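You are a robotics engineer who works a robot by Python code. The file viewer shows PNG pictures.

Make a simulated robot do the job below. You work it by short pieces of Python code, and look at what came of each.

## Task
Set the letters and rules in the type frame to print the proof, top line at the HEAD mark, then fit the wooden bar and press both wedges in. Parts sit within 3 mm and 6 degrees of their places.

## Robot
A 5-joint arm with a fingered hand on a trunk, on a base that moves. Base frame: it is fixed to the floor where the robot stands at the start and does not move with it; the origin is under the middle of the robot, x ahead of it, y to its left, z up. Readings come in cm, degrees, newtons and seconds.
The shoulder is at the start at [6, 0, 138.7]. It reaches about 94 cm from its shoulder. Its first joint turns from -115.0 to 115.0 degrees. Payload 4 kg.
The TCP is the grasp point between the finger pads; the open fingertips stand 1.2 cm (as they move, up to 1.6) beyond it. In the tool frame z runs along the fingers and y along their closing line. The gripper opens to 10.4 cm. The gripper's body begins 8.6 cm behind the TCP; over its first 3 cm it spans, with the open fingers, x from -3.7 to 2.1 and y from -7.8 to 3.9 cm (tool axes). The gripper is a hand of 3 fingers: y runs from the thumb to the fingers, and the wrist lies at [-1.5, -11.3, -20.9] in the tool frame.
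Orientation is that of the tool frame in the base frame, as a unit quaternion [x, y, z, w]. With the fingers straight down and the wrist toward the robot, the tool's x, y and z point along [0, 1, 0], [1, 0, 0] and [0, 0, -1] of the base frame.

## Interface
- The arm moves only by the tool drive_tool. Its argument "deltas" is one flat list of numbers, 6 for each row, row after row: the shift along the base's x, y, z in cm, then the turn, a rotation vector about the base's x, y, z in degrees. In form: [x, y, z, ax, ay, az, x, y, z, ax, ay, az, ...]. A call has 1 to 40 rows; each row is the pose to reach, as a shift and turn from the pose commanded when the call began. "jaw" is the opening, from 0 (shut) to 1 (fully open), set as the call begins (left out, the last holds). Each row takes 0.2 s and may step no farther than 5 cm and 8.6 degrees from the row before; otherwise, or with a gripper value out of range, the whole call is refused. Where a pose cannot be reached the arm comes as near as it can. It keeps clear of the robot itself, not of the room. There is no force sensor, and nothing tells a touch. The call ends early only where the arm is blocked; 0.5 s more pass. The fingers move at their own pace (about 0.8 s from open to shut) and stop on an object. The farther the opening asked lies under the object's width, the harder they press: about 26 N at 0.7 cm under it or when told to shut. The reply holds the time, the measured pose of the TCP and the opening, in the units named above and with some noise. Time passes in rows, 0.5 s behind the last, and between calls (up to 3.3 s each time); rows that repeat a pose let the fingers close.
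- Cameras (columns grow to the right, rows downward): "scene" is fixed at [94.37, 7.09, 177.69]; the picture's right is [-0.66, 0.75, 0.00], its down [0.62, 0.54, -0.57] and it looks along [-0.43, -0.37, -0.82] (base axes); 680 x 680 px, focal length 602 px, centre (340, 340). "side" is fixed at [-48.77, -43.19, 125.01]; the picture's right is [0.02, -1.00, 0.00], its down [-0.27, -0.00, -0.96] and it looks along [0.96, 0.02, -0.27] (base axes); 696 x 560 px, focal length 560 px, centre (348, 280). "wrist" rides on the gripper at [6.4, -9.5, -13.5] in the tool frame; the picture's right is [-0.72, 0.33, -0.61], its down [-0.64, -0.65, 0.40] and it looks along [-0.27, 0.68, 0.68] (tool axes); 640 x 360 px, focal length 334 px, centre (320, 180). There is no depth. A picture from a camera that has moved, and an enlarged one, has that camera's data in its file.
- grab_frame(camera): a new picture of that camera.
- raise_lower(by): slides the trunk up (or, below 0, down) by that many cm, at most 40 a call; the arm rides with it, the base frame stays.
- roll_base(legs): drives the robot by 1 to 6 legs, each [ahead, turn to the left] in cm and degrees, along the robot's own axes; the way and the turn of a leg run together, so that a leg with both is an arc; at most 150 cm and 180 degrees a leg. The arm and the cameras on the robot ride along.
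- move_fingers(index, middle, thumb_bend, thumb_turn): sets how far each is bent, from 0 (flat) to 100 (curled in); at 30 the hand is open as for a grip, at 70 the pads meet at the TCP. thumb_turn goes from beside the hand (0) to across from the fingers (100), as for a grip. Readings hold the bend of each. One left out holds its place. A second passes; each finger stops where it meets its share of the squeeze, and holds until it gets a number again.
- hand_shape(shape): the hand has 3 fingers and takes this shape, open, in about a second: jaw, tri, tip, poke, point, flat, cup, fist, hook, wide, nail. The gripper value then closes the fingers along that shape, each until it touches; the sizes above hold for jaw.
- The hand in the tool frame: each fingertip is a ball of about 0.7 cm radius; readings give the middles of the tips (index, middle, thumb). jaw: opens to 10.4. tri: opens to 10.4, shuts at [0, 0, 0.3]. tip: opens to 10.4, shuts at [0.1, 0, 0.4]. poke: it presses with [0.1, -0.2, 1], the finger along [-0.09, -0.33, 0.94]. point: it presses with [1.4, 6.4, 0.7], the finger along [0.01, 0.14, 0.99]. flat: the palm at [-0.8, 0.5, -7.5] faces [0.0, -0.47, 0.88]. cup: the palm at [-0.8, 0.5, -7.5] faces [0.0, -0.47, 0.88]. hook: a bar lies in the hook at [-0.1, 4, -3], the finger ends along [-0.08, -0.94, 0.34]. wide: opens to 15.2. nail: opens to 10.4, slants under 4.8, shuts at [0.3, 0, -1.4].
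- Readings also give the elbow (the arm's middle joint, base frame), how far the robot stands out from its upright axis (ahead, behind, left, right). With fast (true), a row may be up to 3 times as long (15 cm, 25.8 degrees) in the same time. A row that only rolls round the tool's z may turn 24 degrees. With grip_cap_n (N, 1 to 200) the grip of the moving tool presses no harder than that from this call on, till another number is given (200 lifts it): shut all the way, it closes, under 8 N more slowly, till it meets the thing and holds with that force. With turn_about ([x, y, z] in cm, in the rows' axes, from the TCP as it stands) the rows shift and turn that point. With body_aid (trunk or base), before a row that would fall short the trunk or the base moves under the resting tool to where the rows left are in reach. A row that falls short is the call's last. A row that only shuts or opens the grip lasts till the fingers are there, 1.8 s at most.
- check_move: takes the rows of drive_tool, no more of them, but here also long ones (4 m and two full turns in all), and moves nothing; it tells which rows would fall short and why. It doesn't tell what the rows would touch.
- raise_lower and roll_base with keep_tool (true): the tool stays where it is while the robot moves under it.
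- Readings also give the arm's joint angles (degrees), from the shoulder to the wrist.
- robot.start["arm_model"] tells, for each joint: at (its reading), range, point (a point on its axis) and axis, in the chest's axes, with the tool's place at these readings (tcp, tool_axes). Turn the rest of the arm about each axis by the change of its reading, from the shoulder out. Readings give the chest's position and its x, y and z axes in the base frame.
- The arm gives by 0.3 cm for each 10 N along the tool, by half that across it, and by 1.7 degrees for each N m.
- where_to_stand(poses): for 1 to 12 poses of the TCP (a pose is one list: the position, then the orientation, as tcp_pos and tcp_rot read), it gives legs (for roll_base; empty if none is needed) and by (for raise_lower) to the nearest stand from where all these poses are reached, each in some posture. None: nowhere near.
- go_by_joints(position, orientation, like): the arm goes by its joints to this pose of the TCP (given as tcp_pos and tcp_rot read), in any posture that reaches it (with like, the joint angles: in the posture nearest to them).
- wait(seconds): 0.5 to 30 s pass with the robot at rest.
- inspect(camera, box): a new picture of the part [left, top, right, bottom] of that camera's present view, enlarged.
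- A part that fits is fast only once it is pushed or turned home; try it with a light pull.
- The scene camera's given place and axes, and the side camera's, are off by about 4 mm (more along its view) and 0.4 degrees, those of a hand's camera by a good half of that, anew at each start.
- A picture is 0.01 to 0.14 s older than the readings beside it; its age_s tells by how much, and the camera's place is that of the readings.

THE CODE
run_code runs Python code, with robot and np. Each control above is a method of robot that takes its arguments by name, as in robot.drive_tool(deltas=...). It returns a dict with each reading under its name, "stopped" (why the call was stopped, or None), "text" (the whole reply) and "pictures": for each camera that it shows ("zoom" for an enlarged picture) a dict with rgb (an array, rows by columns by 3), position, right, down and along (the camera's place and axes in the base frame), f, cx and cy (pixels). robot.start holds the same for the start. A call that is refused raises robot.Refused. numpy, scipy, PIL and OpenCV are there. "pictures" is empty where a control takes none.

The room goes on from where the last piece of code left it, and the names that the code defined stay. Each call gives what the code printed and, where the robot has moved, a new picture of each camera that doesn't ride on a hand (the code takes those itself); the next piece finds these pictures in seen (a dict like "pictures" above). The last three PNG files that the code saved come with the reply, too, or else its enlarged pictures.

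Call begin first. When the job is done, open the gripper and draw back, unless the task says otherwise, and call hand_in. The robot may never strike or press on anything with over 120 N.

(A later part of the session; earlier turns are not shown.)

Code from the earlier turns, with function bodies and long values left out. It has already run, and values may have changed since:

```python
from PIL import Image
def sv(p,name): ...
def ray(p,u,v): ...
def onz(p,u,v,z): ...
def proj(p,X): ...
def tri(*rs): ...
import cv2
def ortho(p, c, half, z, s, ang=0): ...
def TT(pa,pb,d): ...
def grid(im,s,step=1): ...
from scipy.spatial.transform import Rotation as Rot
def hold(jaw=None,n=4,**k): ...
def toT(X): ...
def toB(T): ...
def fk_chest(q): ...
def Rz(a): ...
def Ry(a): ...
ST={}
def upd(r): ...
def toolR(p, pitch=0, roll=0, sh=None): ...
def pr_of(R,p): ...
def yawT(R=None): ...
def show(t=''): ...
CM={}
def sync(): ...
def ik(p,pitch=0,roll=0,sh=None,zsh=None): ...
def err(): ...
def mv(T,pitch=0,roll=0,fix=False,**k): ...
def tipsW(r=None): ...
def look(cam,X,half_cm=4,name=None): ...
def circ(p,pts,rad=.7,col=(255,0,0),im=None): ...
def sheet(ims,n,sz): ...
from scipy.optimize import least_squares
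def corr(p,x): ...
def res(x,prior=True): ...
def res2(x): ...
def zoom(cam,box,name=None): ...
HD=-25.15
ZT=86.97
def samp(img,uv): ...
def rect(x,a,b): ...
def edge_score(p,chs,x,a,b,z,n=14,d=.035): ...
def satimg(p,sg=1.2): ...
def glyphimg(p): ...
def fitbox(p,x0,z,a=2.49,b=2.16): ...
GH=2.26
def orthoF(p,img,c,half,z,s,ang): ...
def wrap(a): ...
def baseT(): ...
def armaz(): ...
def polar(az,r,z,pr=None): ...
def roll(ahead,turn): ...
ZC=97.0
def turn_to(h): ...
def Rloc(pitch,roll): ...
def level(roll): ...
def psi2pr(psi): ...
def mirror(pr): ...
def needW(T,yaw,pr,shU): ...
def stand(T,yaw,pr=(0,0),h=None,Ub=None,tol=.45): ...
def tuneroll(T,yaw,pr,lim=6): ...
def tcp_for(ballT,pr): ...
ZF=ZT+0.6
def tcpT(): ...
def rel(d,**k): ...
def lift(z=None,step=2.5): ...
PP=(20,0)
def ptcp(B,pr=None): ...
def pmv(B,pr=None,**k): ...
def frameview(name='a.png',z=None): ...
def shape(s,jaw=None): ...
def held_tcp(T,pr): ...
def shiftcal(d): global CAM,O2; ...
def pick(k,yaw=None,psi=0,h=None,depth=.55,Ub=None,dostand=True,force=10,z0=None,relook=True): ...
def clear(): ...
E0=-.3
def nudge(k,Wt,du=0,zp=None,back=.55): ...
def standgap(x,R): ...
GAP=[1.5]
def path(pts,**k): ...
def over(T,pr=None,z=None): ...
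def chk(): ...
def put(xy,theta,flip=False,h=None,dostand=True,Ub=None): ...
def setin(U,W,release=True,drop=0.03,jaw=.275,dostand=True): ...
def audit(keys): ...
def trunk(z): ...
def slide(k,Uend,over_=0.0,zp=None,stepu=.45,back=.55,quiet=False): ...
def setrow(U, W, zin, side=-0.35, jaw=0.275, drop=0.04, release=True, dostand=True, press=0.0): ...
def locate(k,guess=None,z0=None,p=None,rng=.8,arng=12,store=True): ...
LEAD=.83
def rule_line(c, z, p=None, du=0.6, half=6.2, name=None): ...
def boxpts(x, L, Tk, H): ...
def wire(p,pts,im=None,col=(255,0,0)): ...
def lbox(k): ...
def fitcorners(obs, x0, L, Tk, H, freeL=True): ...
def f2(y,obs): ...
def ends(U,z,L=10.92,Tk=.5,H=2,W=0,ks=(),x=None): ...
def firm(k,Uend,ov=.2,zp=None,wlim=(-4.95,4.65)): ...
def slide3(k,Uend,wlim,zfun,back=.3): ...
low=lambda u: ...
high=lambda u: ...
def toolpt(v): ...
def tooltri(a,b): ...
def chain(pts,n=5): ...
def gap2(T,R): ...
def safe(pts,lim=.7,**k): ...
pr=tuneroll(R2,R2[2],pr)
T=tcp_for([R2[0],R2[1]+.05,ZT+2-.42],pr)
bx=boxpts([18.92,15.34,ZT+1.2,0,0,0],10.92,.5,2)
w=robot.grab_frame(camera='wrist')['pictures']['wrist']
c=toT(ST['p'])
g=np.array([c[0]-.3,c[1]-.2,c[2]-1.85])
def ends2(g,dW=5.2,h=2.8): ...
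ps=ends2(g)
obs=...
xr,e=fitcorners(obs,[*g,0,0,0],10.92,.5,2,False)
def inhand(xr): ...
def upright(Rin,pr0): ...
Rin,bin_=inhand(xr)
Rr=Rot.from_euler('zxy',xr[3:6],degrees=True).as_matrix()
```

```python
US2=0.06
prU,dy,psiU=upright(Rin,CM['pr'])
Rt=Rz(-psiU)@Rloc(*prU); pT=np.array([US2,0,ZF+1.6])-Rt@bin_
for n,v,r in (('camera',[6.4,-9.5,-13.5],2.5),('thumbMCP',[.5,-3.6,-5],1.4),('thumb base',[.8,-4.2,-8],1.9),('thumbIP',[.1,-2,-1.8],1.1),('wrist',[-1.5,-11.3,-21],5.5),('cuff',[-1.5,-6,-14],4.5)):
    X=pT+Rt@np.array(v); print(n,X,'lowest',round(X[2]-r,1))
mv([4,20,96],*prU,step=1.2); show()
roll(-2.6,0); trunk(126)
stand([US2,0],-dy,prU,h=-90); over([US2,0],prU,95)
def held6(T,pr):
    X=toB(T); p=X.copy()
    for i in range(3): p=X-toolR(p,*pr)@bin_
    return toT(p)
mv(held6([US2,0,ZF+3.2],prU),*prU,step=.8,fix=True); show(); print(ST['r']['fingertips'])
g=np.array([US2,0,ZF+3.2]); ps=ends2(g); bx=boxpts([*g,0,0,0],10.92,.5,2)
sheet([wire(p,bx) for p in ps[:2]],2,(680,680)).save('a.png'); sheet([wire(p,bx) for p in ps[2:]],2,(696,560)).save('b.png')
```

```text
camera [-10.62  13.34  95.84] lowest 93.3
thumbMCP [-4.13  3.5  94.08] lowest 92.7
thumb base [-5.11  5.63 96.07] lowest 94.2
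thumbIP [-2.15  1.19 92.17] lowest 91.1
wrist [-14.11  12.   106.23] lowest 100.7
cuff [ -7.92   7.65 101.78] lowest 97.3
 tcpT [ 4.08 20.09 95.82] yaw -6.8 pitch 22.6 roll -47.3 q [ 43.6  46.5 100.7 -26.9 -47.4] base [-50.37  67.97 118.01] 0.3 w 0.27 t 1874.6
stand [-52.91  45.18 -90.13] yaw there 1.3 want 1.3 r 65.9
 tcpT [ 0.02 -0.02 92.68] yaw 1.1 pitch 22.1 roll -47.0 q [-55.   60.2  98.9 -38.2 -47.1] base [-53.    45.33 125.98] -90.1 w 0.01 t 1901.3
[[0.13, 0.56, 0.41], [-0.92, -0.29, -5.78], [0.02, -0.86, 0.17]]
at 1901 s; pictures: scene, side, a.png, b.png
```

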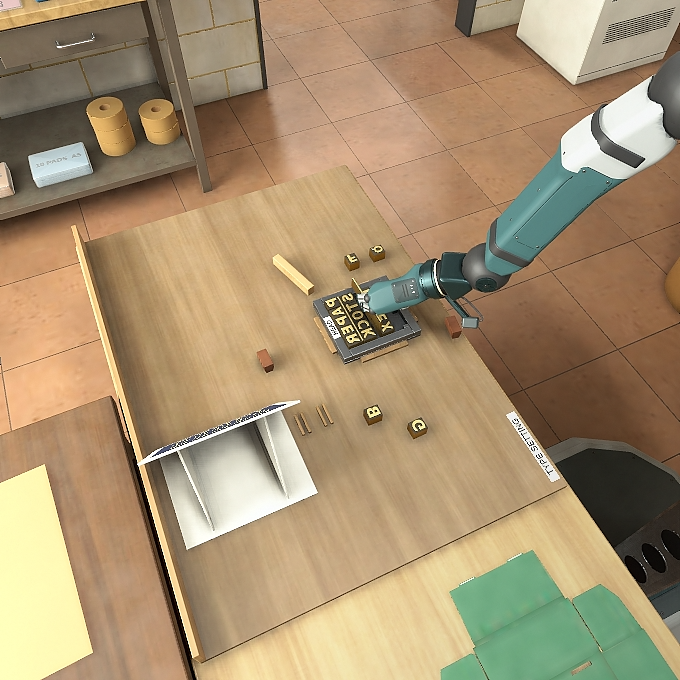

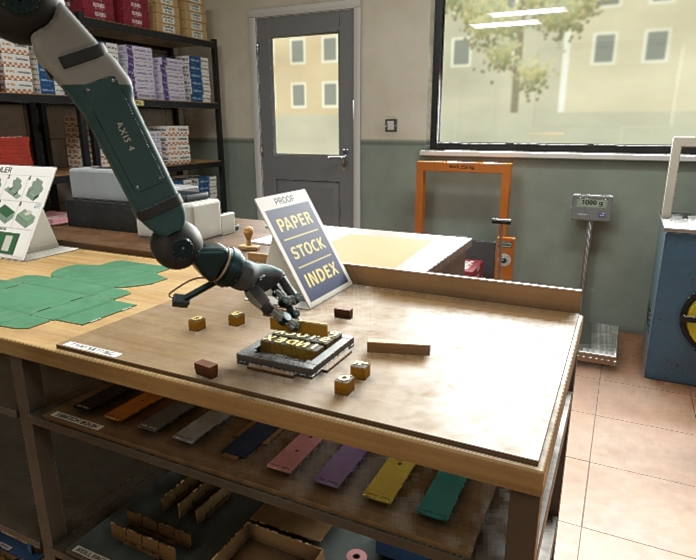

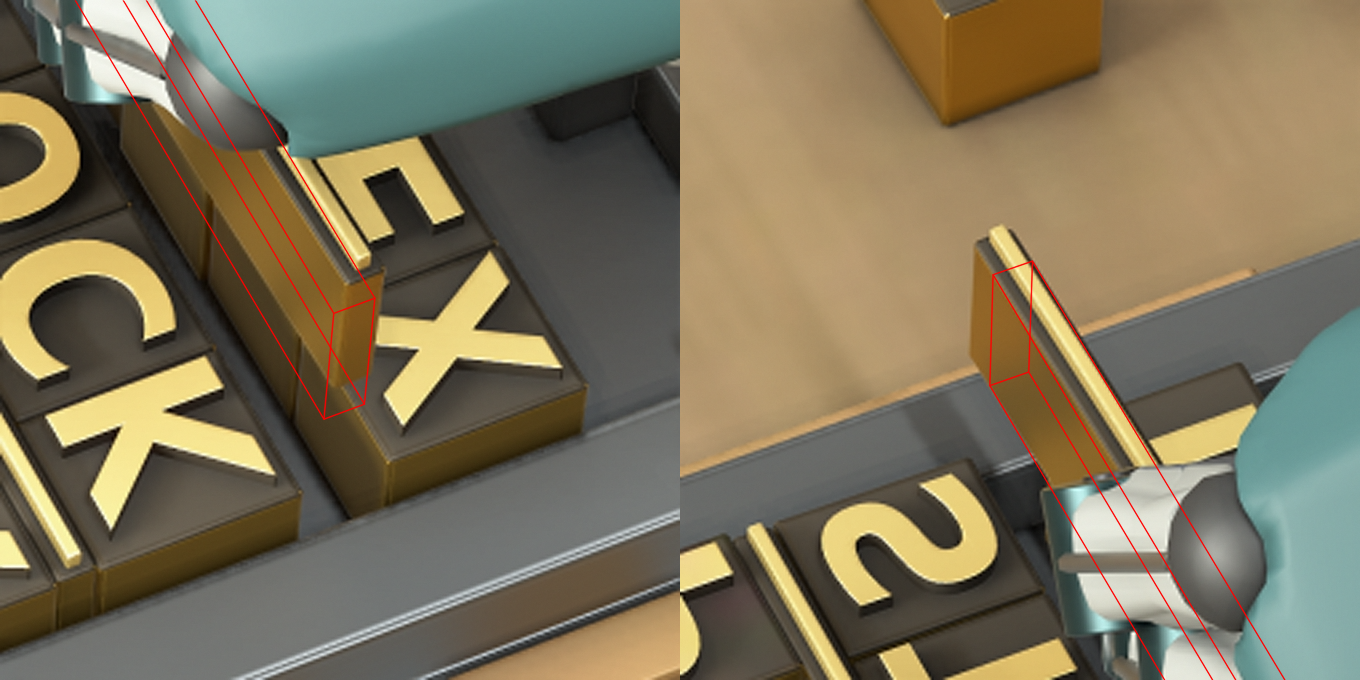

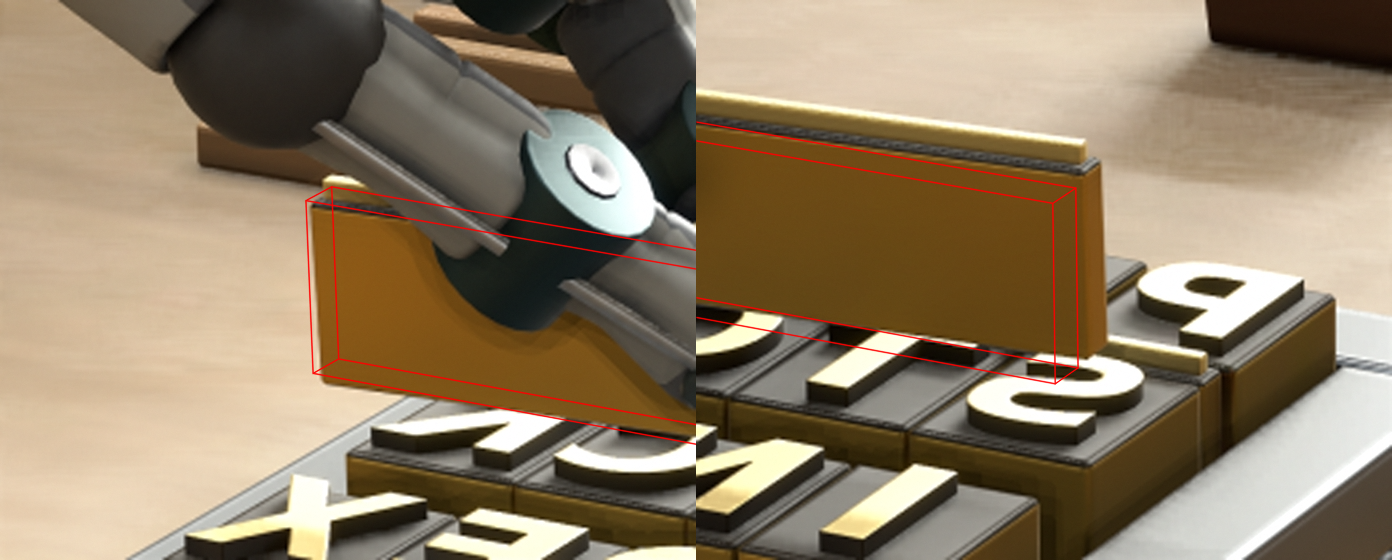

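```python
obs=[(ps[0],(1,1,1),(344,284)),(ps[0],(-1,1,1),(385,269)),(ps[0],(1,1,0),(334,388)),
(ps[1],(1,-1,1),(975-680,242)),(ps[1],(1,-1,0),(969-680,354)),(ps[2],(-1,1,1),(312,208)),(ps[2],(-1,1,0),(322,383)),
(ps[3],(-1,-1,1),(1083-696,175)),(ps[3],(1,-1,1),(1102-696,161)),(ps[3],(-1,-1,0),(1088-696,357)),(ps[3],(1,-1,0),(1107-696,343))]
xr,e=fitcorners(obs,[*g,0,0,0],10.92,.5,2,False); print(xr,e)
Rin,bin_=inhand(xr); prU,dy,psiU=upright(Rin,CM['pr']); print(prU,dy,psiU)
s=toT(ST['sh']); dw=needW(held6([US2,0,ZF+2],prU),-dy,prU,s[0])[0]-s[1]; print('base shift',dw)
rel([0,0,1.5],step=.6)
if abs(dw)>.35: roll(dw/np.sin(np.radians(baseT()[2])),0)
mv(held6([US2,0,ZF+4.5],prU),*prU,step=.8); mv(held6([US2,0,ZF+2.9],prU),*prU,step=.5,fix=True); show()
g=np.array([US2,0,ZF+2.9]); ps=ends2(g); bx=boxpts([*g,0,0,0],10.92,.5,2)
sheet([wire(p,bx) for p in ps[:2]],2,(680,680)).save('a.png'); sheet([wire(p,bx) for p in ps[2:]],2,(696,560)).save('b.png')
```

```text
[-0.02 -0.32 90.95  2.05 -1.4   0.24 10.92] 0.03512920929703409
(np.float64(21.84923609027124), np.float64(-45.73822357181086)) 1.0225240365356285 36.47237795193412
base shift 2.0685710628511913
 tcpT [ 0.24  0.25 92.38] yaw -1.2 pitch 21.7 roll -45.4 q [-53.7  61.7  95.4 -35.9 -45.4] base [-52.88  47.43 126.03] -90.1 w 0.01 t 1906.7
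at 1907 s; pictures: scene, side, a.png, b.png
```

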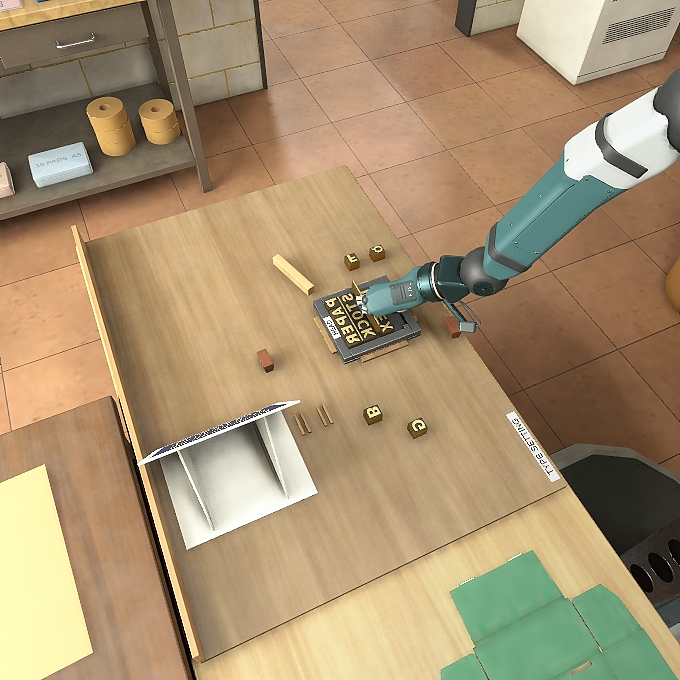

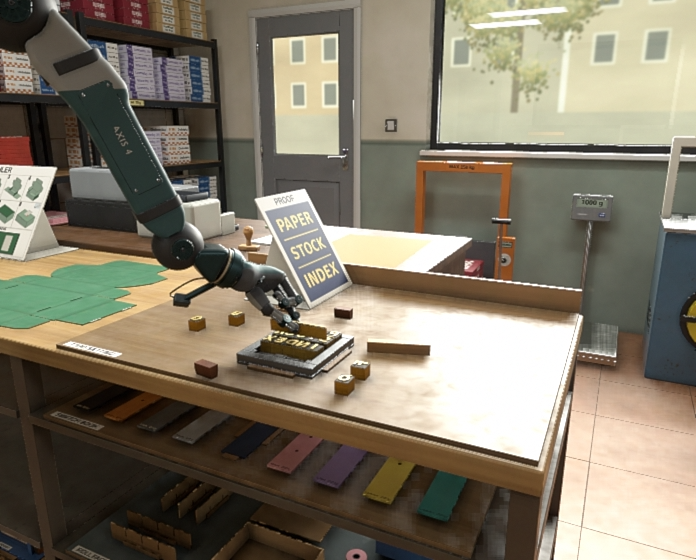

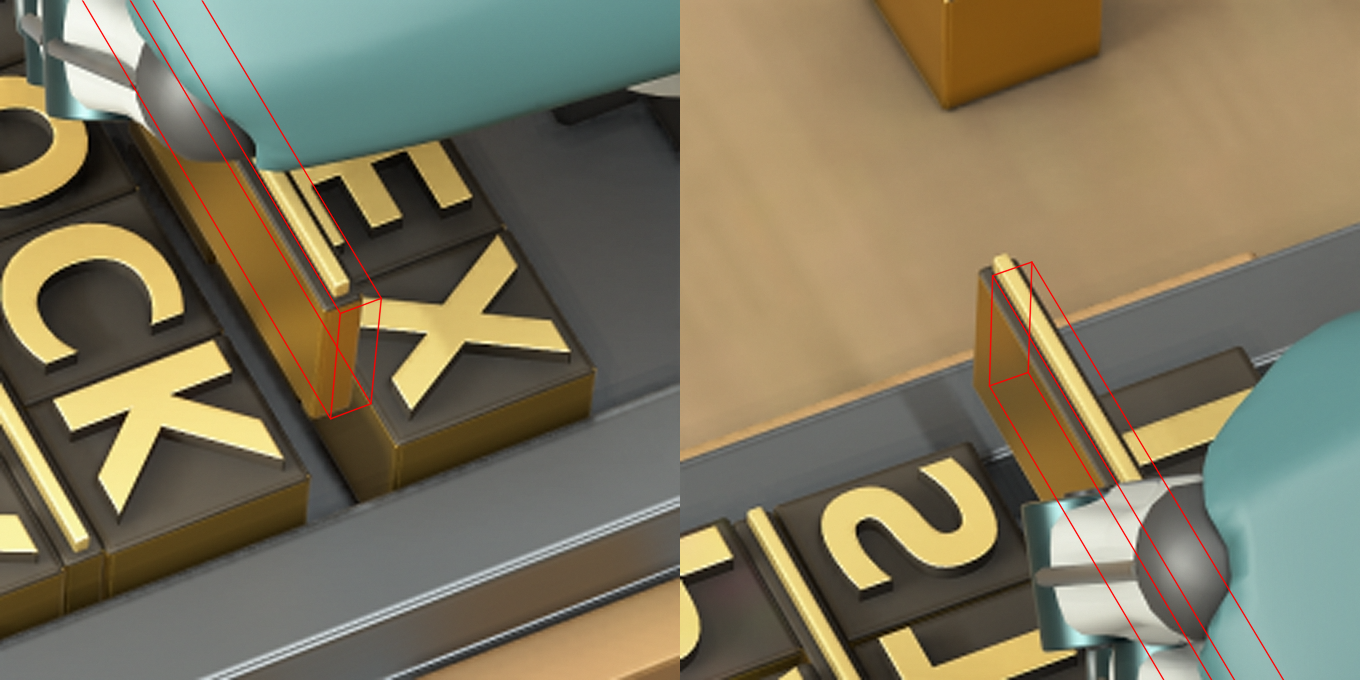

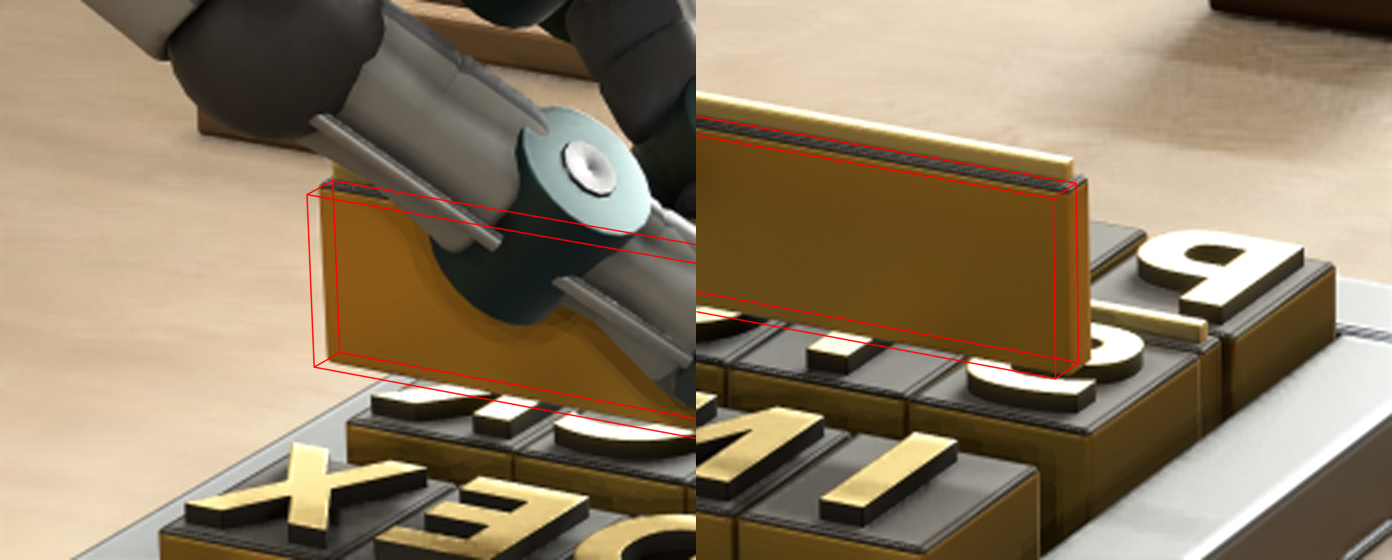

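```python
rel([-.17,.05,-.5],step=.2,tail=1); rel([0,0,-.65],step=.15,tail=1); show(); print(ST['r']['fingertips'],toT(tipsW()))
g=np.array([US2,0,ZF+1.75]); ps=ends2(g); bx=boxpts([*g,0,0,0],10.92,.5,2)
sheet([wire(p,bx) for p in ps[:2]],2,(680,680)).save('a.png'); sheet([wire(p,bx) for p in ps[2:]],2,(696,560)).save('b.png'); sv(look('side',toB(g+[0,0,1]),4),'c.png')
```

```text
tcpT [ 0.13  0.21 91.13] yaw -1.2 pitch 21.7 roll -45.4 q [-53.7  63.3  94.8 -36.8 -45.5] base [-52.89  47.43 126.03] -90.1 w 0.12 t 1909.1
[[0.13, 0.56, 0.41], [-0.92, -0.29, -5.78], [0.02, -0.86, 0.17]] [[ 0.75  0.05 90.83]
 [-0.95  3.08 96.12]
 [-0.69  0.14 90.84]]
at 1909 s; pictures: scene, side, a.png, b.png, c.png
```

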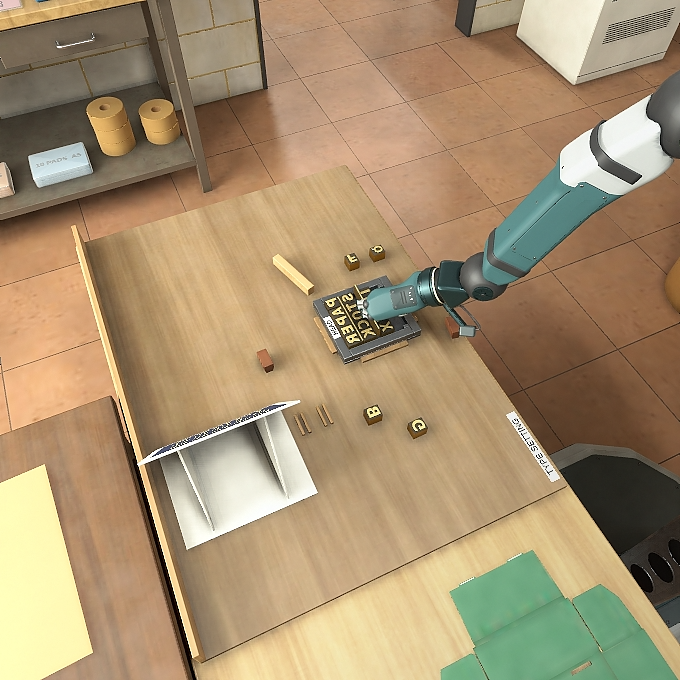

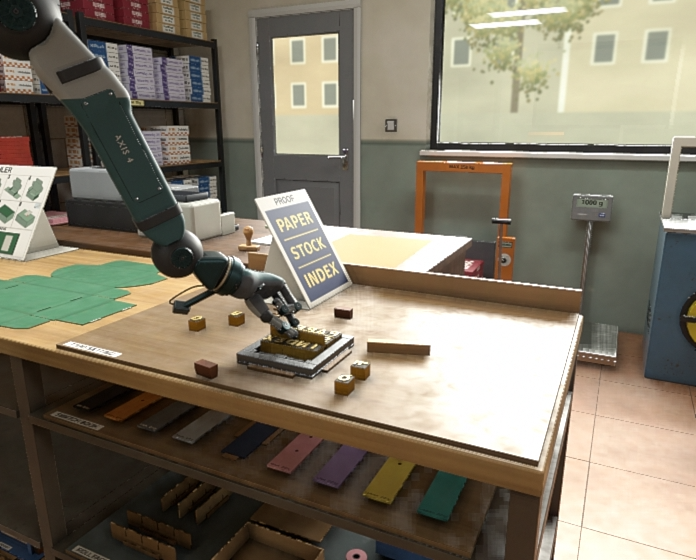

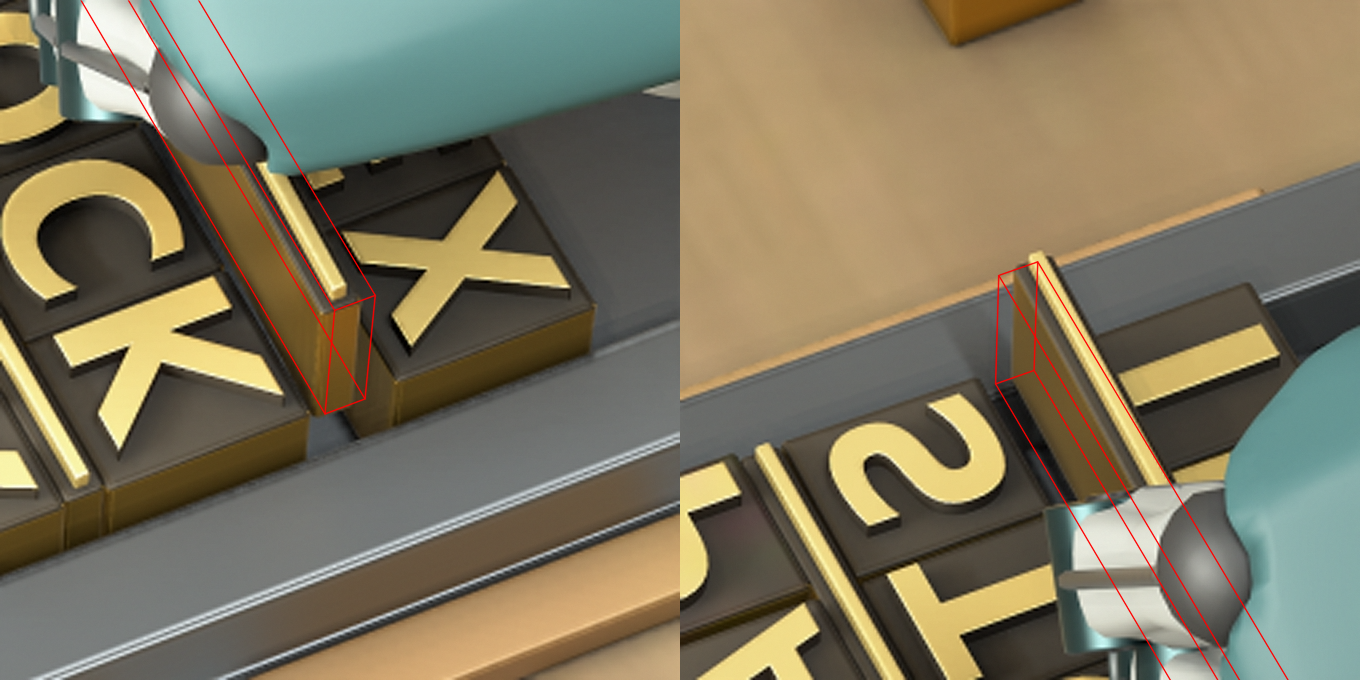

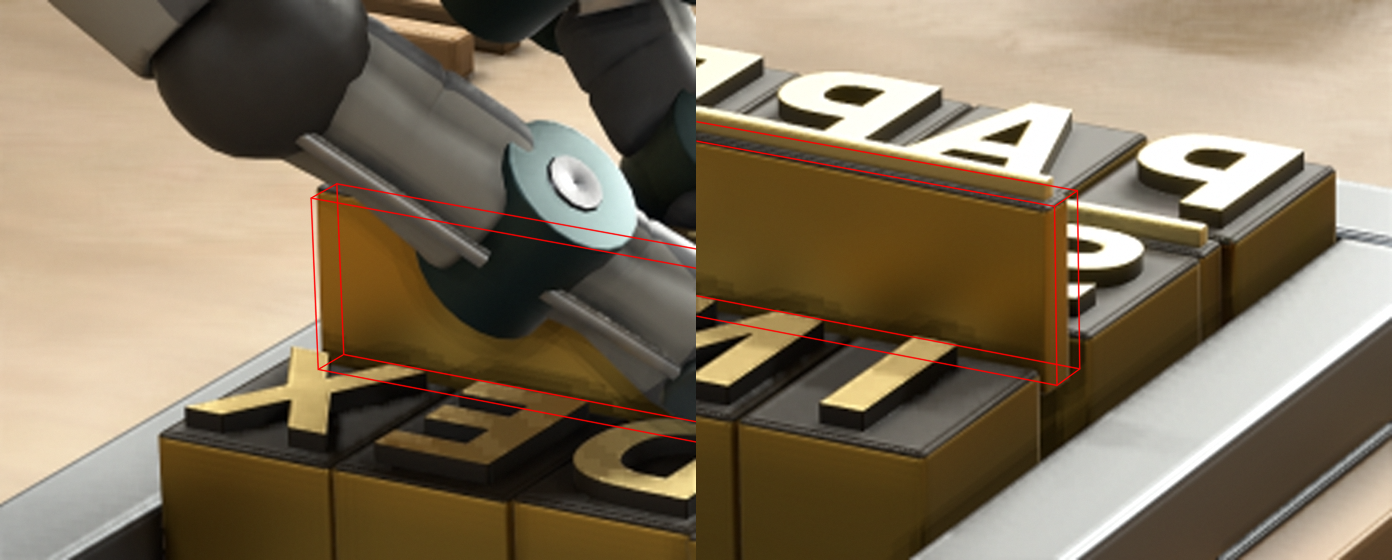

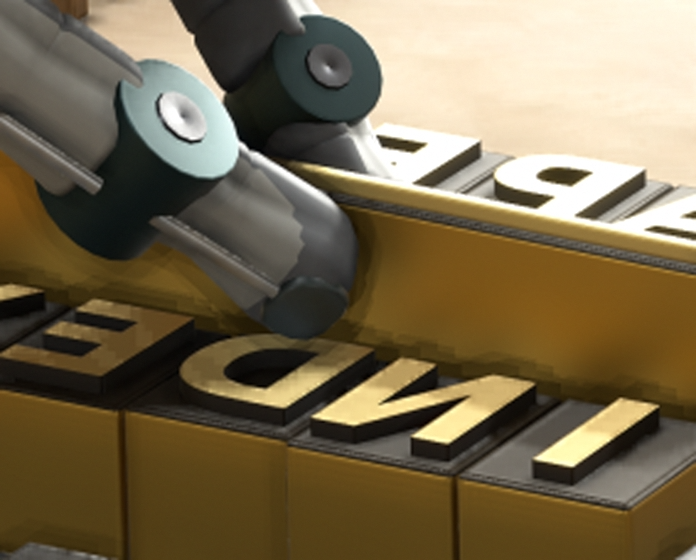

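```python
rel([.02,0,-.12],tail=1)
upd(hold(.11,5)); print(ST['r']['fingertips']); rel([0,0,1.5],step=.5); lift(97); mv(tcpT(),0,0); show(); trunk(131)
p=frameview(); sv(look('side',toB([0,0,89]),8),'b.png')
```

```text
[[0.06, 1.0, 0.41], [-0.92, -0.29, -5.78], [0.01, -1.35, 0.16]]
 tcpT [ 0.23  0.37 96.9 ] yaw -39.6 pitch 0.1 roll 0.7 q [-51.1  54.7  85.1   3.1   0.7] base [-52.9   47.44 126.03] -90.1 w 1.44 t 1917.2
at 1919 s; pictures: scene, side, a.png, b.png
```

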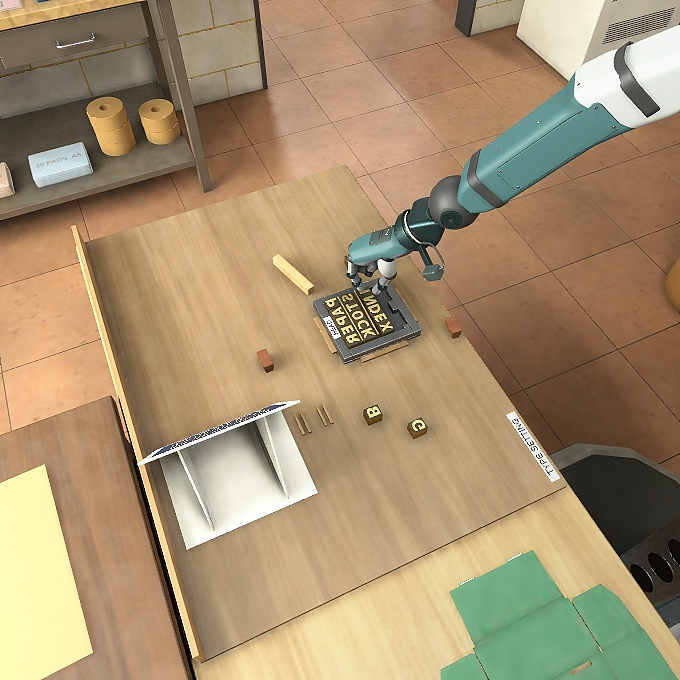

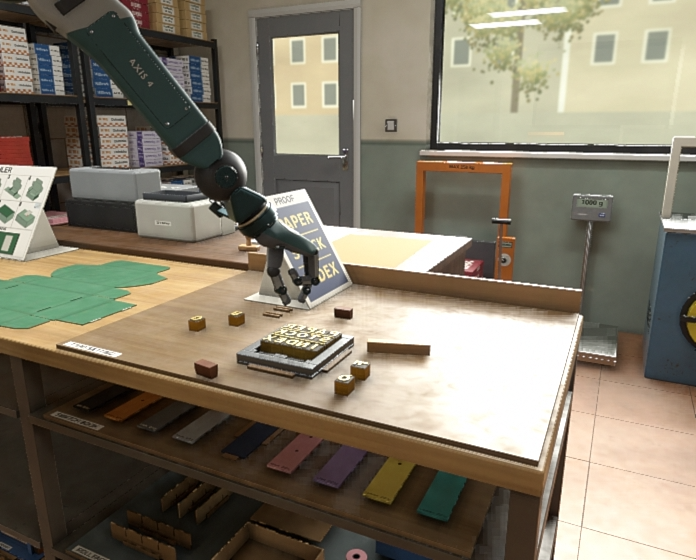

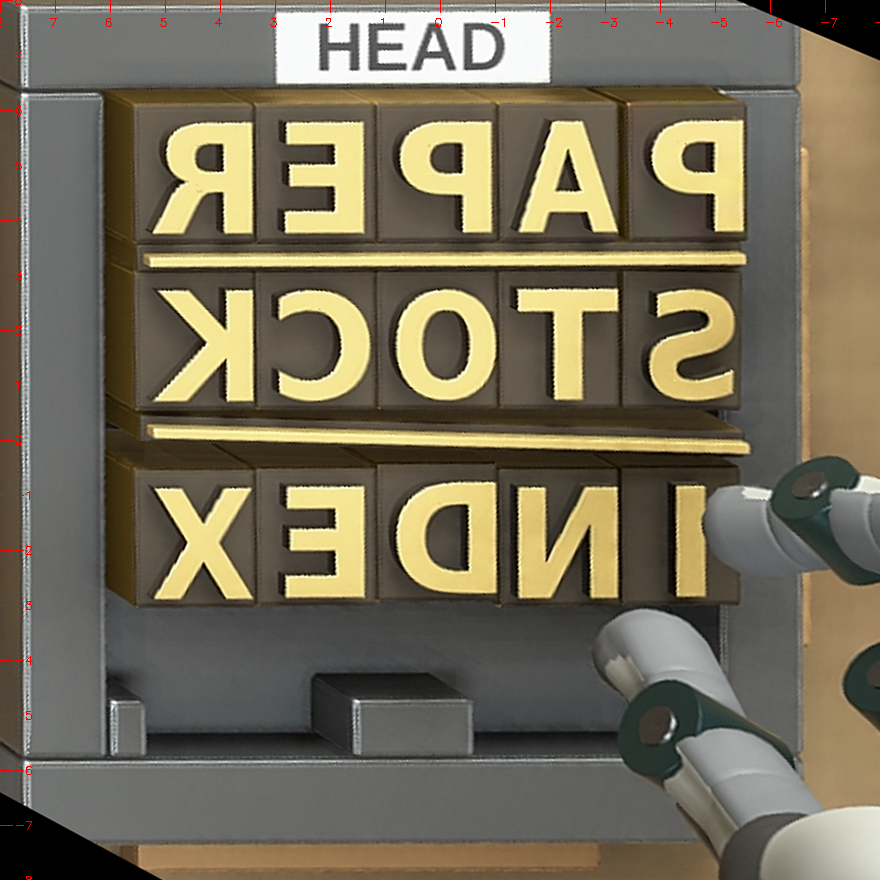

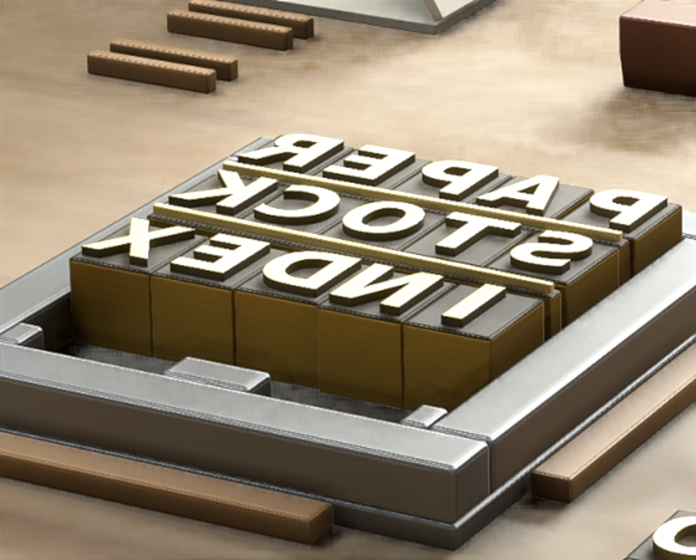

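```python
polar(-20,54,ZC); shape('poke')
stand([-2,0],0,h=-90); over([-4,0],PP)
def firm(k,Uend,ov=.2,zp=None,wlim=(-4.95,4.65),back=.45):
    zp=ZF+1.05 if zp is None else zp
    shape('poke'); x,s=locate(k,z0=ZF); u=x[0]-1.25-LEAD; w=float(np.clip(x[1]+E0+np.clip(x[2]*.08,-.3,.3),*wlim))
    pmv([u-back,w,92.0],fix=True); pmv([u-back,w,zp],step=.6)
    pmv([Uend-1.25-LEAD+ov,w,zp],step=.12,tail=1); y=locate(k,z0=ZF,store=False); f=ST['r']['fingertips'][0]
    pmv([Uend-1.25-LEAD-.4,w,zp],step=.3); lift(92.5); print(k,'pressed',y,f,'after',locate(k,z0=ZF))
for k in ('N','D','E2','I','X'): firm(k,-1.22,ov=.22,zp=ZF+1.2,back=.35,wlim=(-4.7,4.2))
clear(); frameview()
ROWS=[('P2','A','P1','E1','R'),('S','T','O','C','K'),('I','N','D','E2','X')]
for r_ in ROWS: print([(k,np.round(locate(k,z0=ZF)[0],2).tolist()) for k in r_])
print(rule_line([3.35,0],ZF+GH,du=.25),rule_line([.3,0],ZF+GH,du=.25))
pB=look('scene',toB([8.6,-15.4,88.5]),7.5); Image.fromarray(grid(ortho(pB,toB([8.6,-15.4]),7,ZT+1.9,60,HD),60)).save('b.png')
```

```text
stand [-52.99   4.7  -89.87] yaw there -0.2 want 0.0 r 51.0
N pressed (array([-1.21, -2.16,  0.23]), 0.97) [0.19, -0.13, 0.22] after (array([-1.21, -2.16,  0.2 ]), 0.97)
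D pressed (array([-1.22,  0.02,  0.13]), 0.97) [0.31, -0.22, 0.23] after (array([-1.22,  0.02,  0.05]), 0.97)
E2 pressed (array([-1.22,  2.24,  0.3 ]), 0.96) [0.35, -0.23, 0.21] after (array([-1.23,  2.24,  0.22]), 0.96)
I pressed (array([-1.19, -4.39,  0.05]), 0.96) [0.18, -0.1, 0.33] after (array([-1.19, -4.39,  0.05]), 0.97)
X pressed (array([-1.24,  4.46,  0.14]), 0.95) [0.35, -0.1, 0.28] after (array([-1.24,  4.45,  0.12]), 0.95)
[('P2', [4.88, -4.5, 0.34]), ('A', [4.87, -2.15, 0.26]), ('P1', [4.86, 0.06, 0.53]), ('E1', [4.85, 2.27, 0.08]), ('R', [4.84, 4.47, 0.38])]
[('S', [1.84, -4.4, 0.15]), ('T', [1.83, -2.15, 0.05]), ('O', [1.82, 0.06, 0.12]), ('C', [1.81, 2.26, 0.33]), ('K', [1.8, 4.46, 0.21])]
[('I', [-1.19, -4.39, 0.12]), ('N', [-1.21, -2.16, 0.2]), ('D', [-1.22, 0.02, 0.0]), ('E2', [-1.23, 2.24, 0.33]), ('X', [-1.24, 4.45, 0.13])]
{'wl': np.float64(5.42), 'wr': np.float64(-5.36), 'u': np.float64(3.36), 'ang': np.float64(0.27), 'n': 10.78, 'th': 0.17} {'wl': np.float64(5.36), 'wr': np.float64(-5.44), 'u': np.float64(0.32), 'ang': np.float64(0.27), 'n': 10.8, 'th': 0.17}
at 1979 s; pictures: scene, side, a.png, b.png
```

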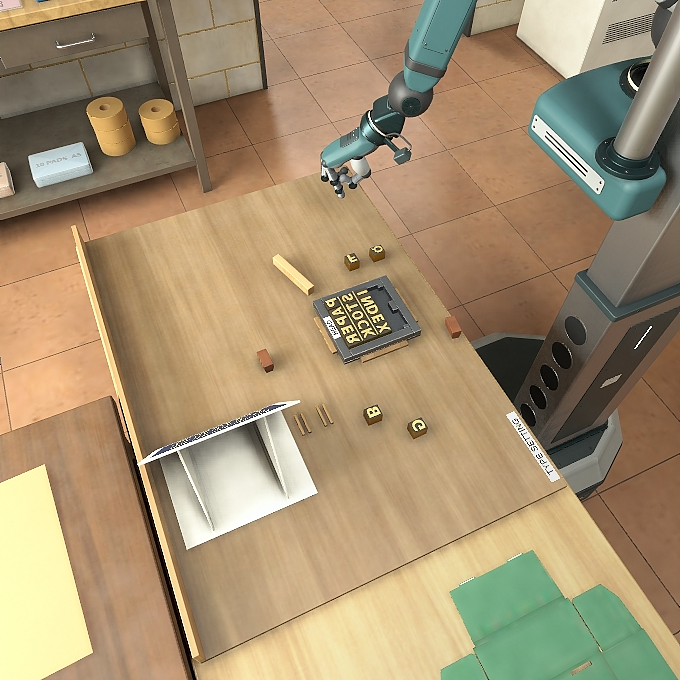

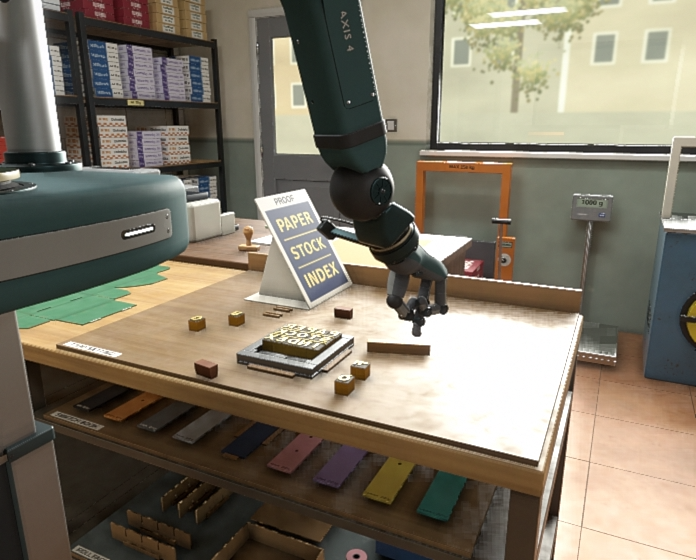

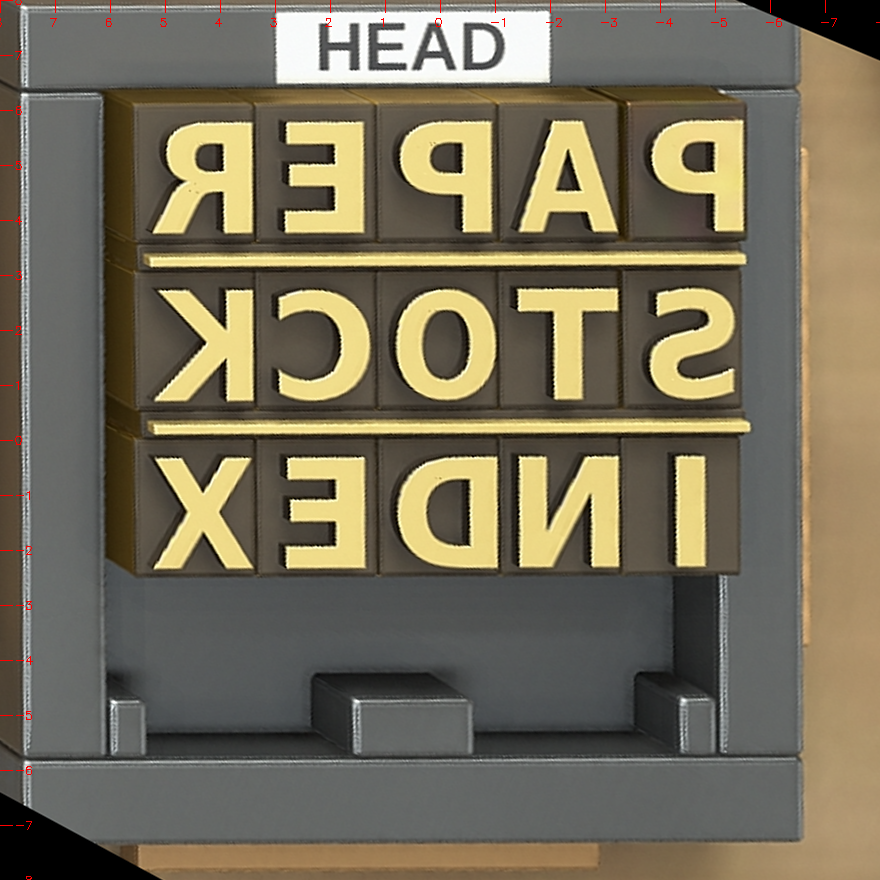

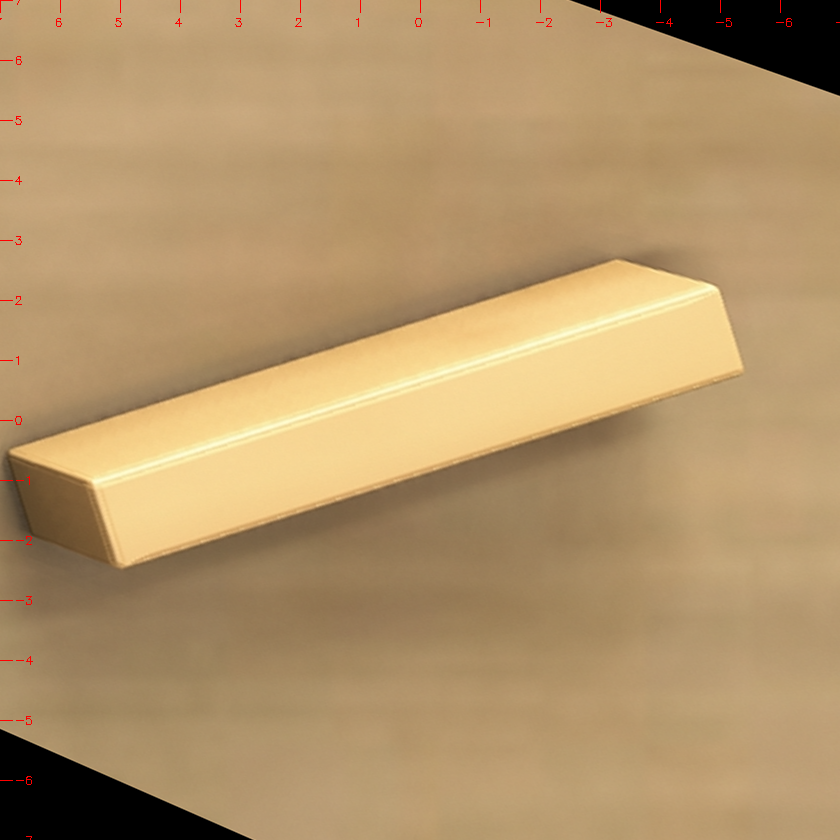

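```python
W1g=np.array([20.5,1.35,88.2]); W2g=np.array([-13.55,8.5,88.2])
pw=[look('scene',toB(W1g),3),look('scene',toB(W2g),3),look('side',toB(W1g),3.2),look('side',toB(W2g),3.2)]
sheet([p['rgb'] for p in pw[:2]],2,(680,680)).save('a.png'); sheet([p['rgb'] for p in pw[2:]],2,(696,560)).save('b.png')
sheet([grid(ortho(pw[0],toB(W1g[:2]),3.3,89.05,100,HD),100),grid(ortho(pw[1],toB(W2g[:2]),3.3,89.05,100,HD),100)],2,(660,660)).save('c.png')
print([p['rgb'].shape for p in pw])
```

```text
[(680, 680, 3), (680, 680, 3), (560, 696, 3), (560, 696, 3)]
at 1979 s; pictures: a.png, b.png, c.png
```

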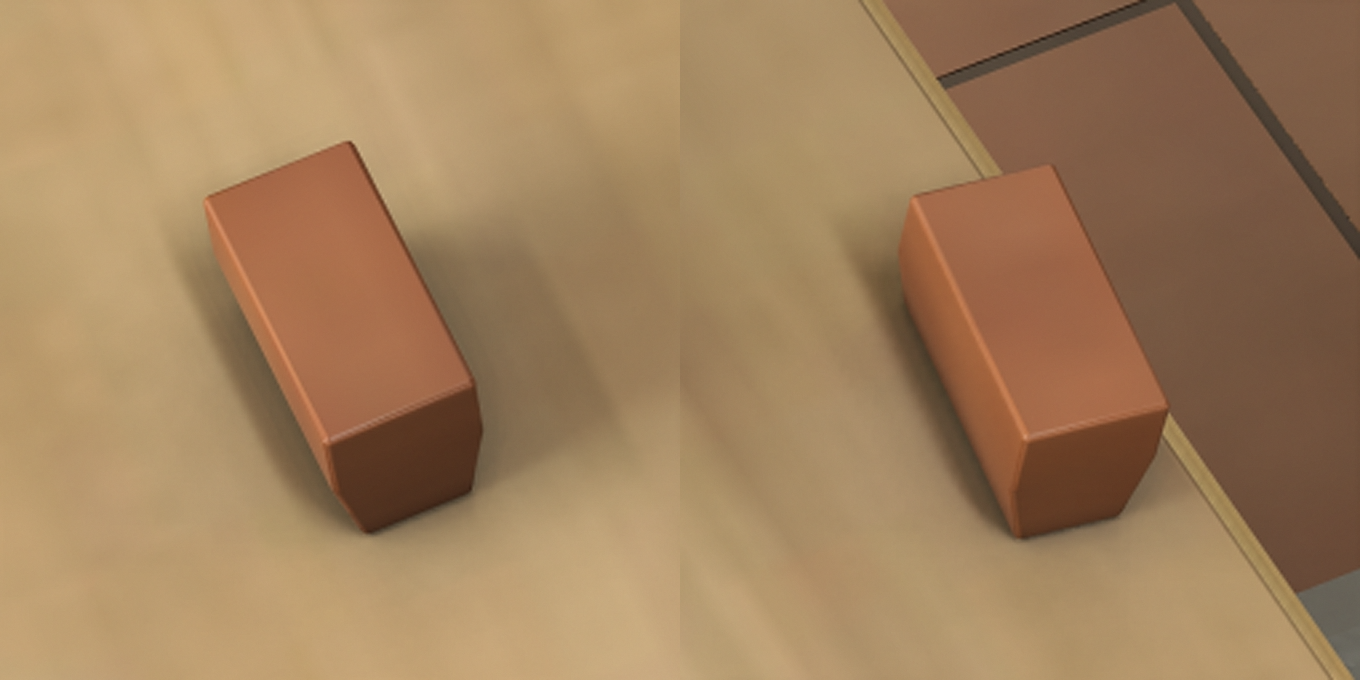

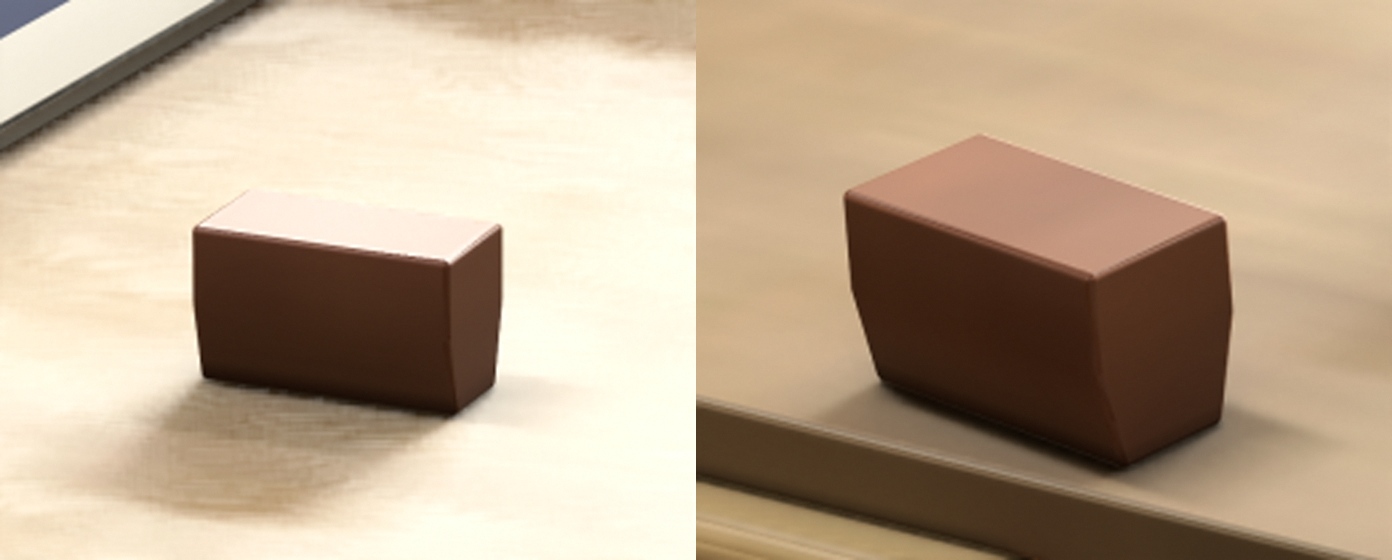

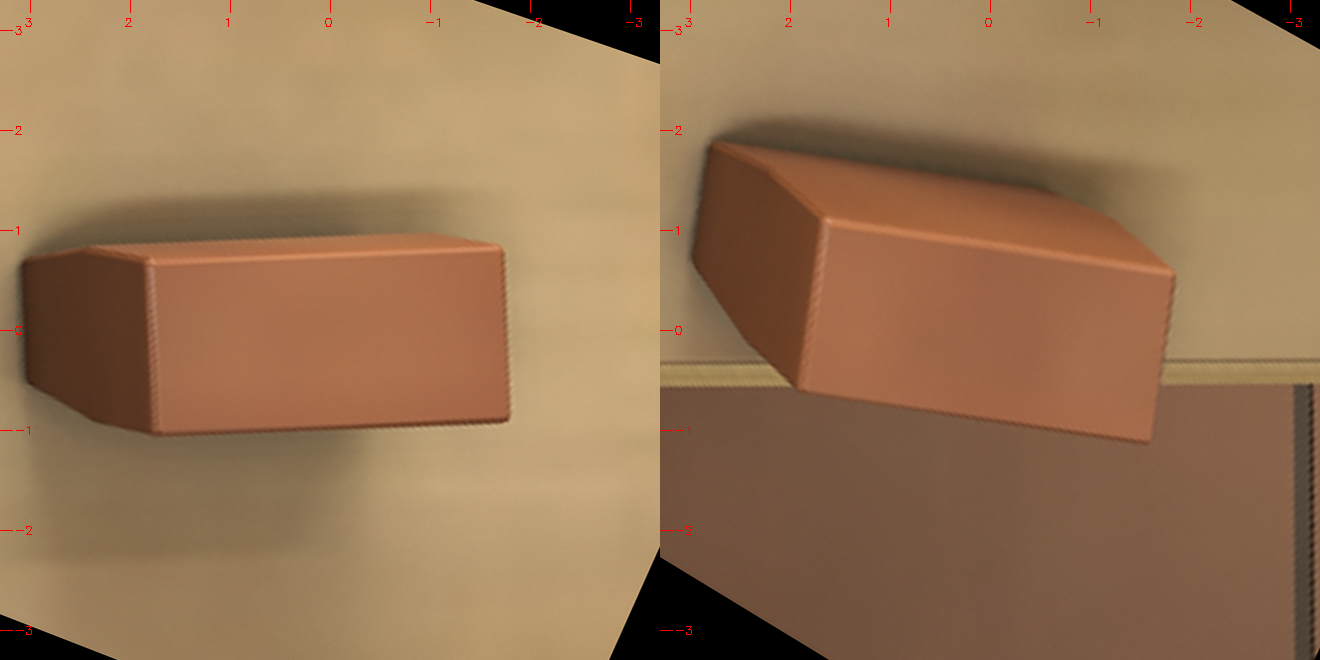

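```python
BARP=np.array([8.48,-15.38,17.3])
bx=boxpts([BARP[0],BARP[1],ZT,BARP[2],0,0],11,1.55,1.9)
Rb=Rz(BARP[2]); eL=np.r_[BARP[:2],ZT+1]+Rb@[0,5.2,0]; eR=np.r_[BARP[:2],ZT+1]+Rb@[0,-5.2,0]
polar(15,52,ZC)
pb=[look('scene',toB(eL),2.2),look('scene',toB(eR),2.2),look('side',toB(eL),2.2),look('side',toB(eR),2.2)]
def dots(p,pts):
    im=p['rgb'].copy()
    for u,v in proj(p,toB(pts)): cv2.circle(im,(int(u),int(v)),2,(255,0,0),-1)
    return im
sheet([dots(p,bx) for p in pb[:2]],2,(680,680)).save('a.png'); sheet([dots(p,bx) for p in pb[2:]],2,(696,560)).save('b.png')
print([(p['rgb'].shape,round(p['f']/((toB(eL)-p['position'])@p['along']))) for p in pb])
```

```text
[((680, 680, 3), 83), ((680, 680, 3), 83), ((560, 696, 3), 91), ((560, 696, 3), 91)]
at 1982 s; pictures: scene, side, a.png, b.png
```

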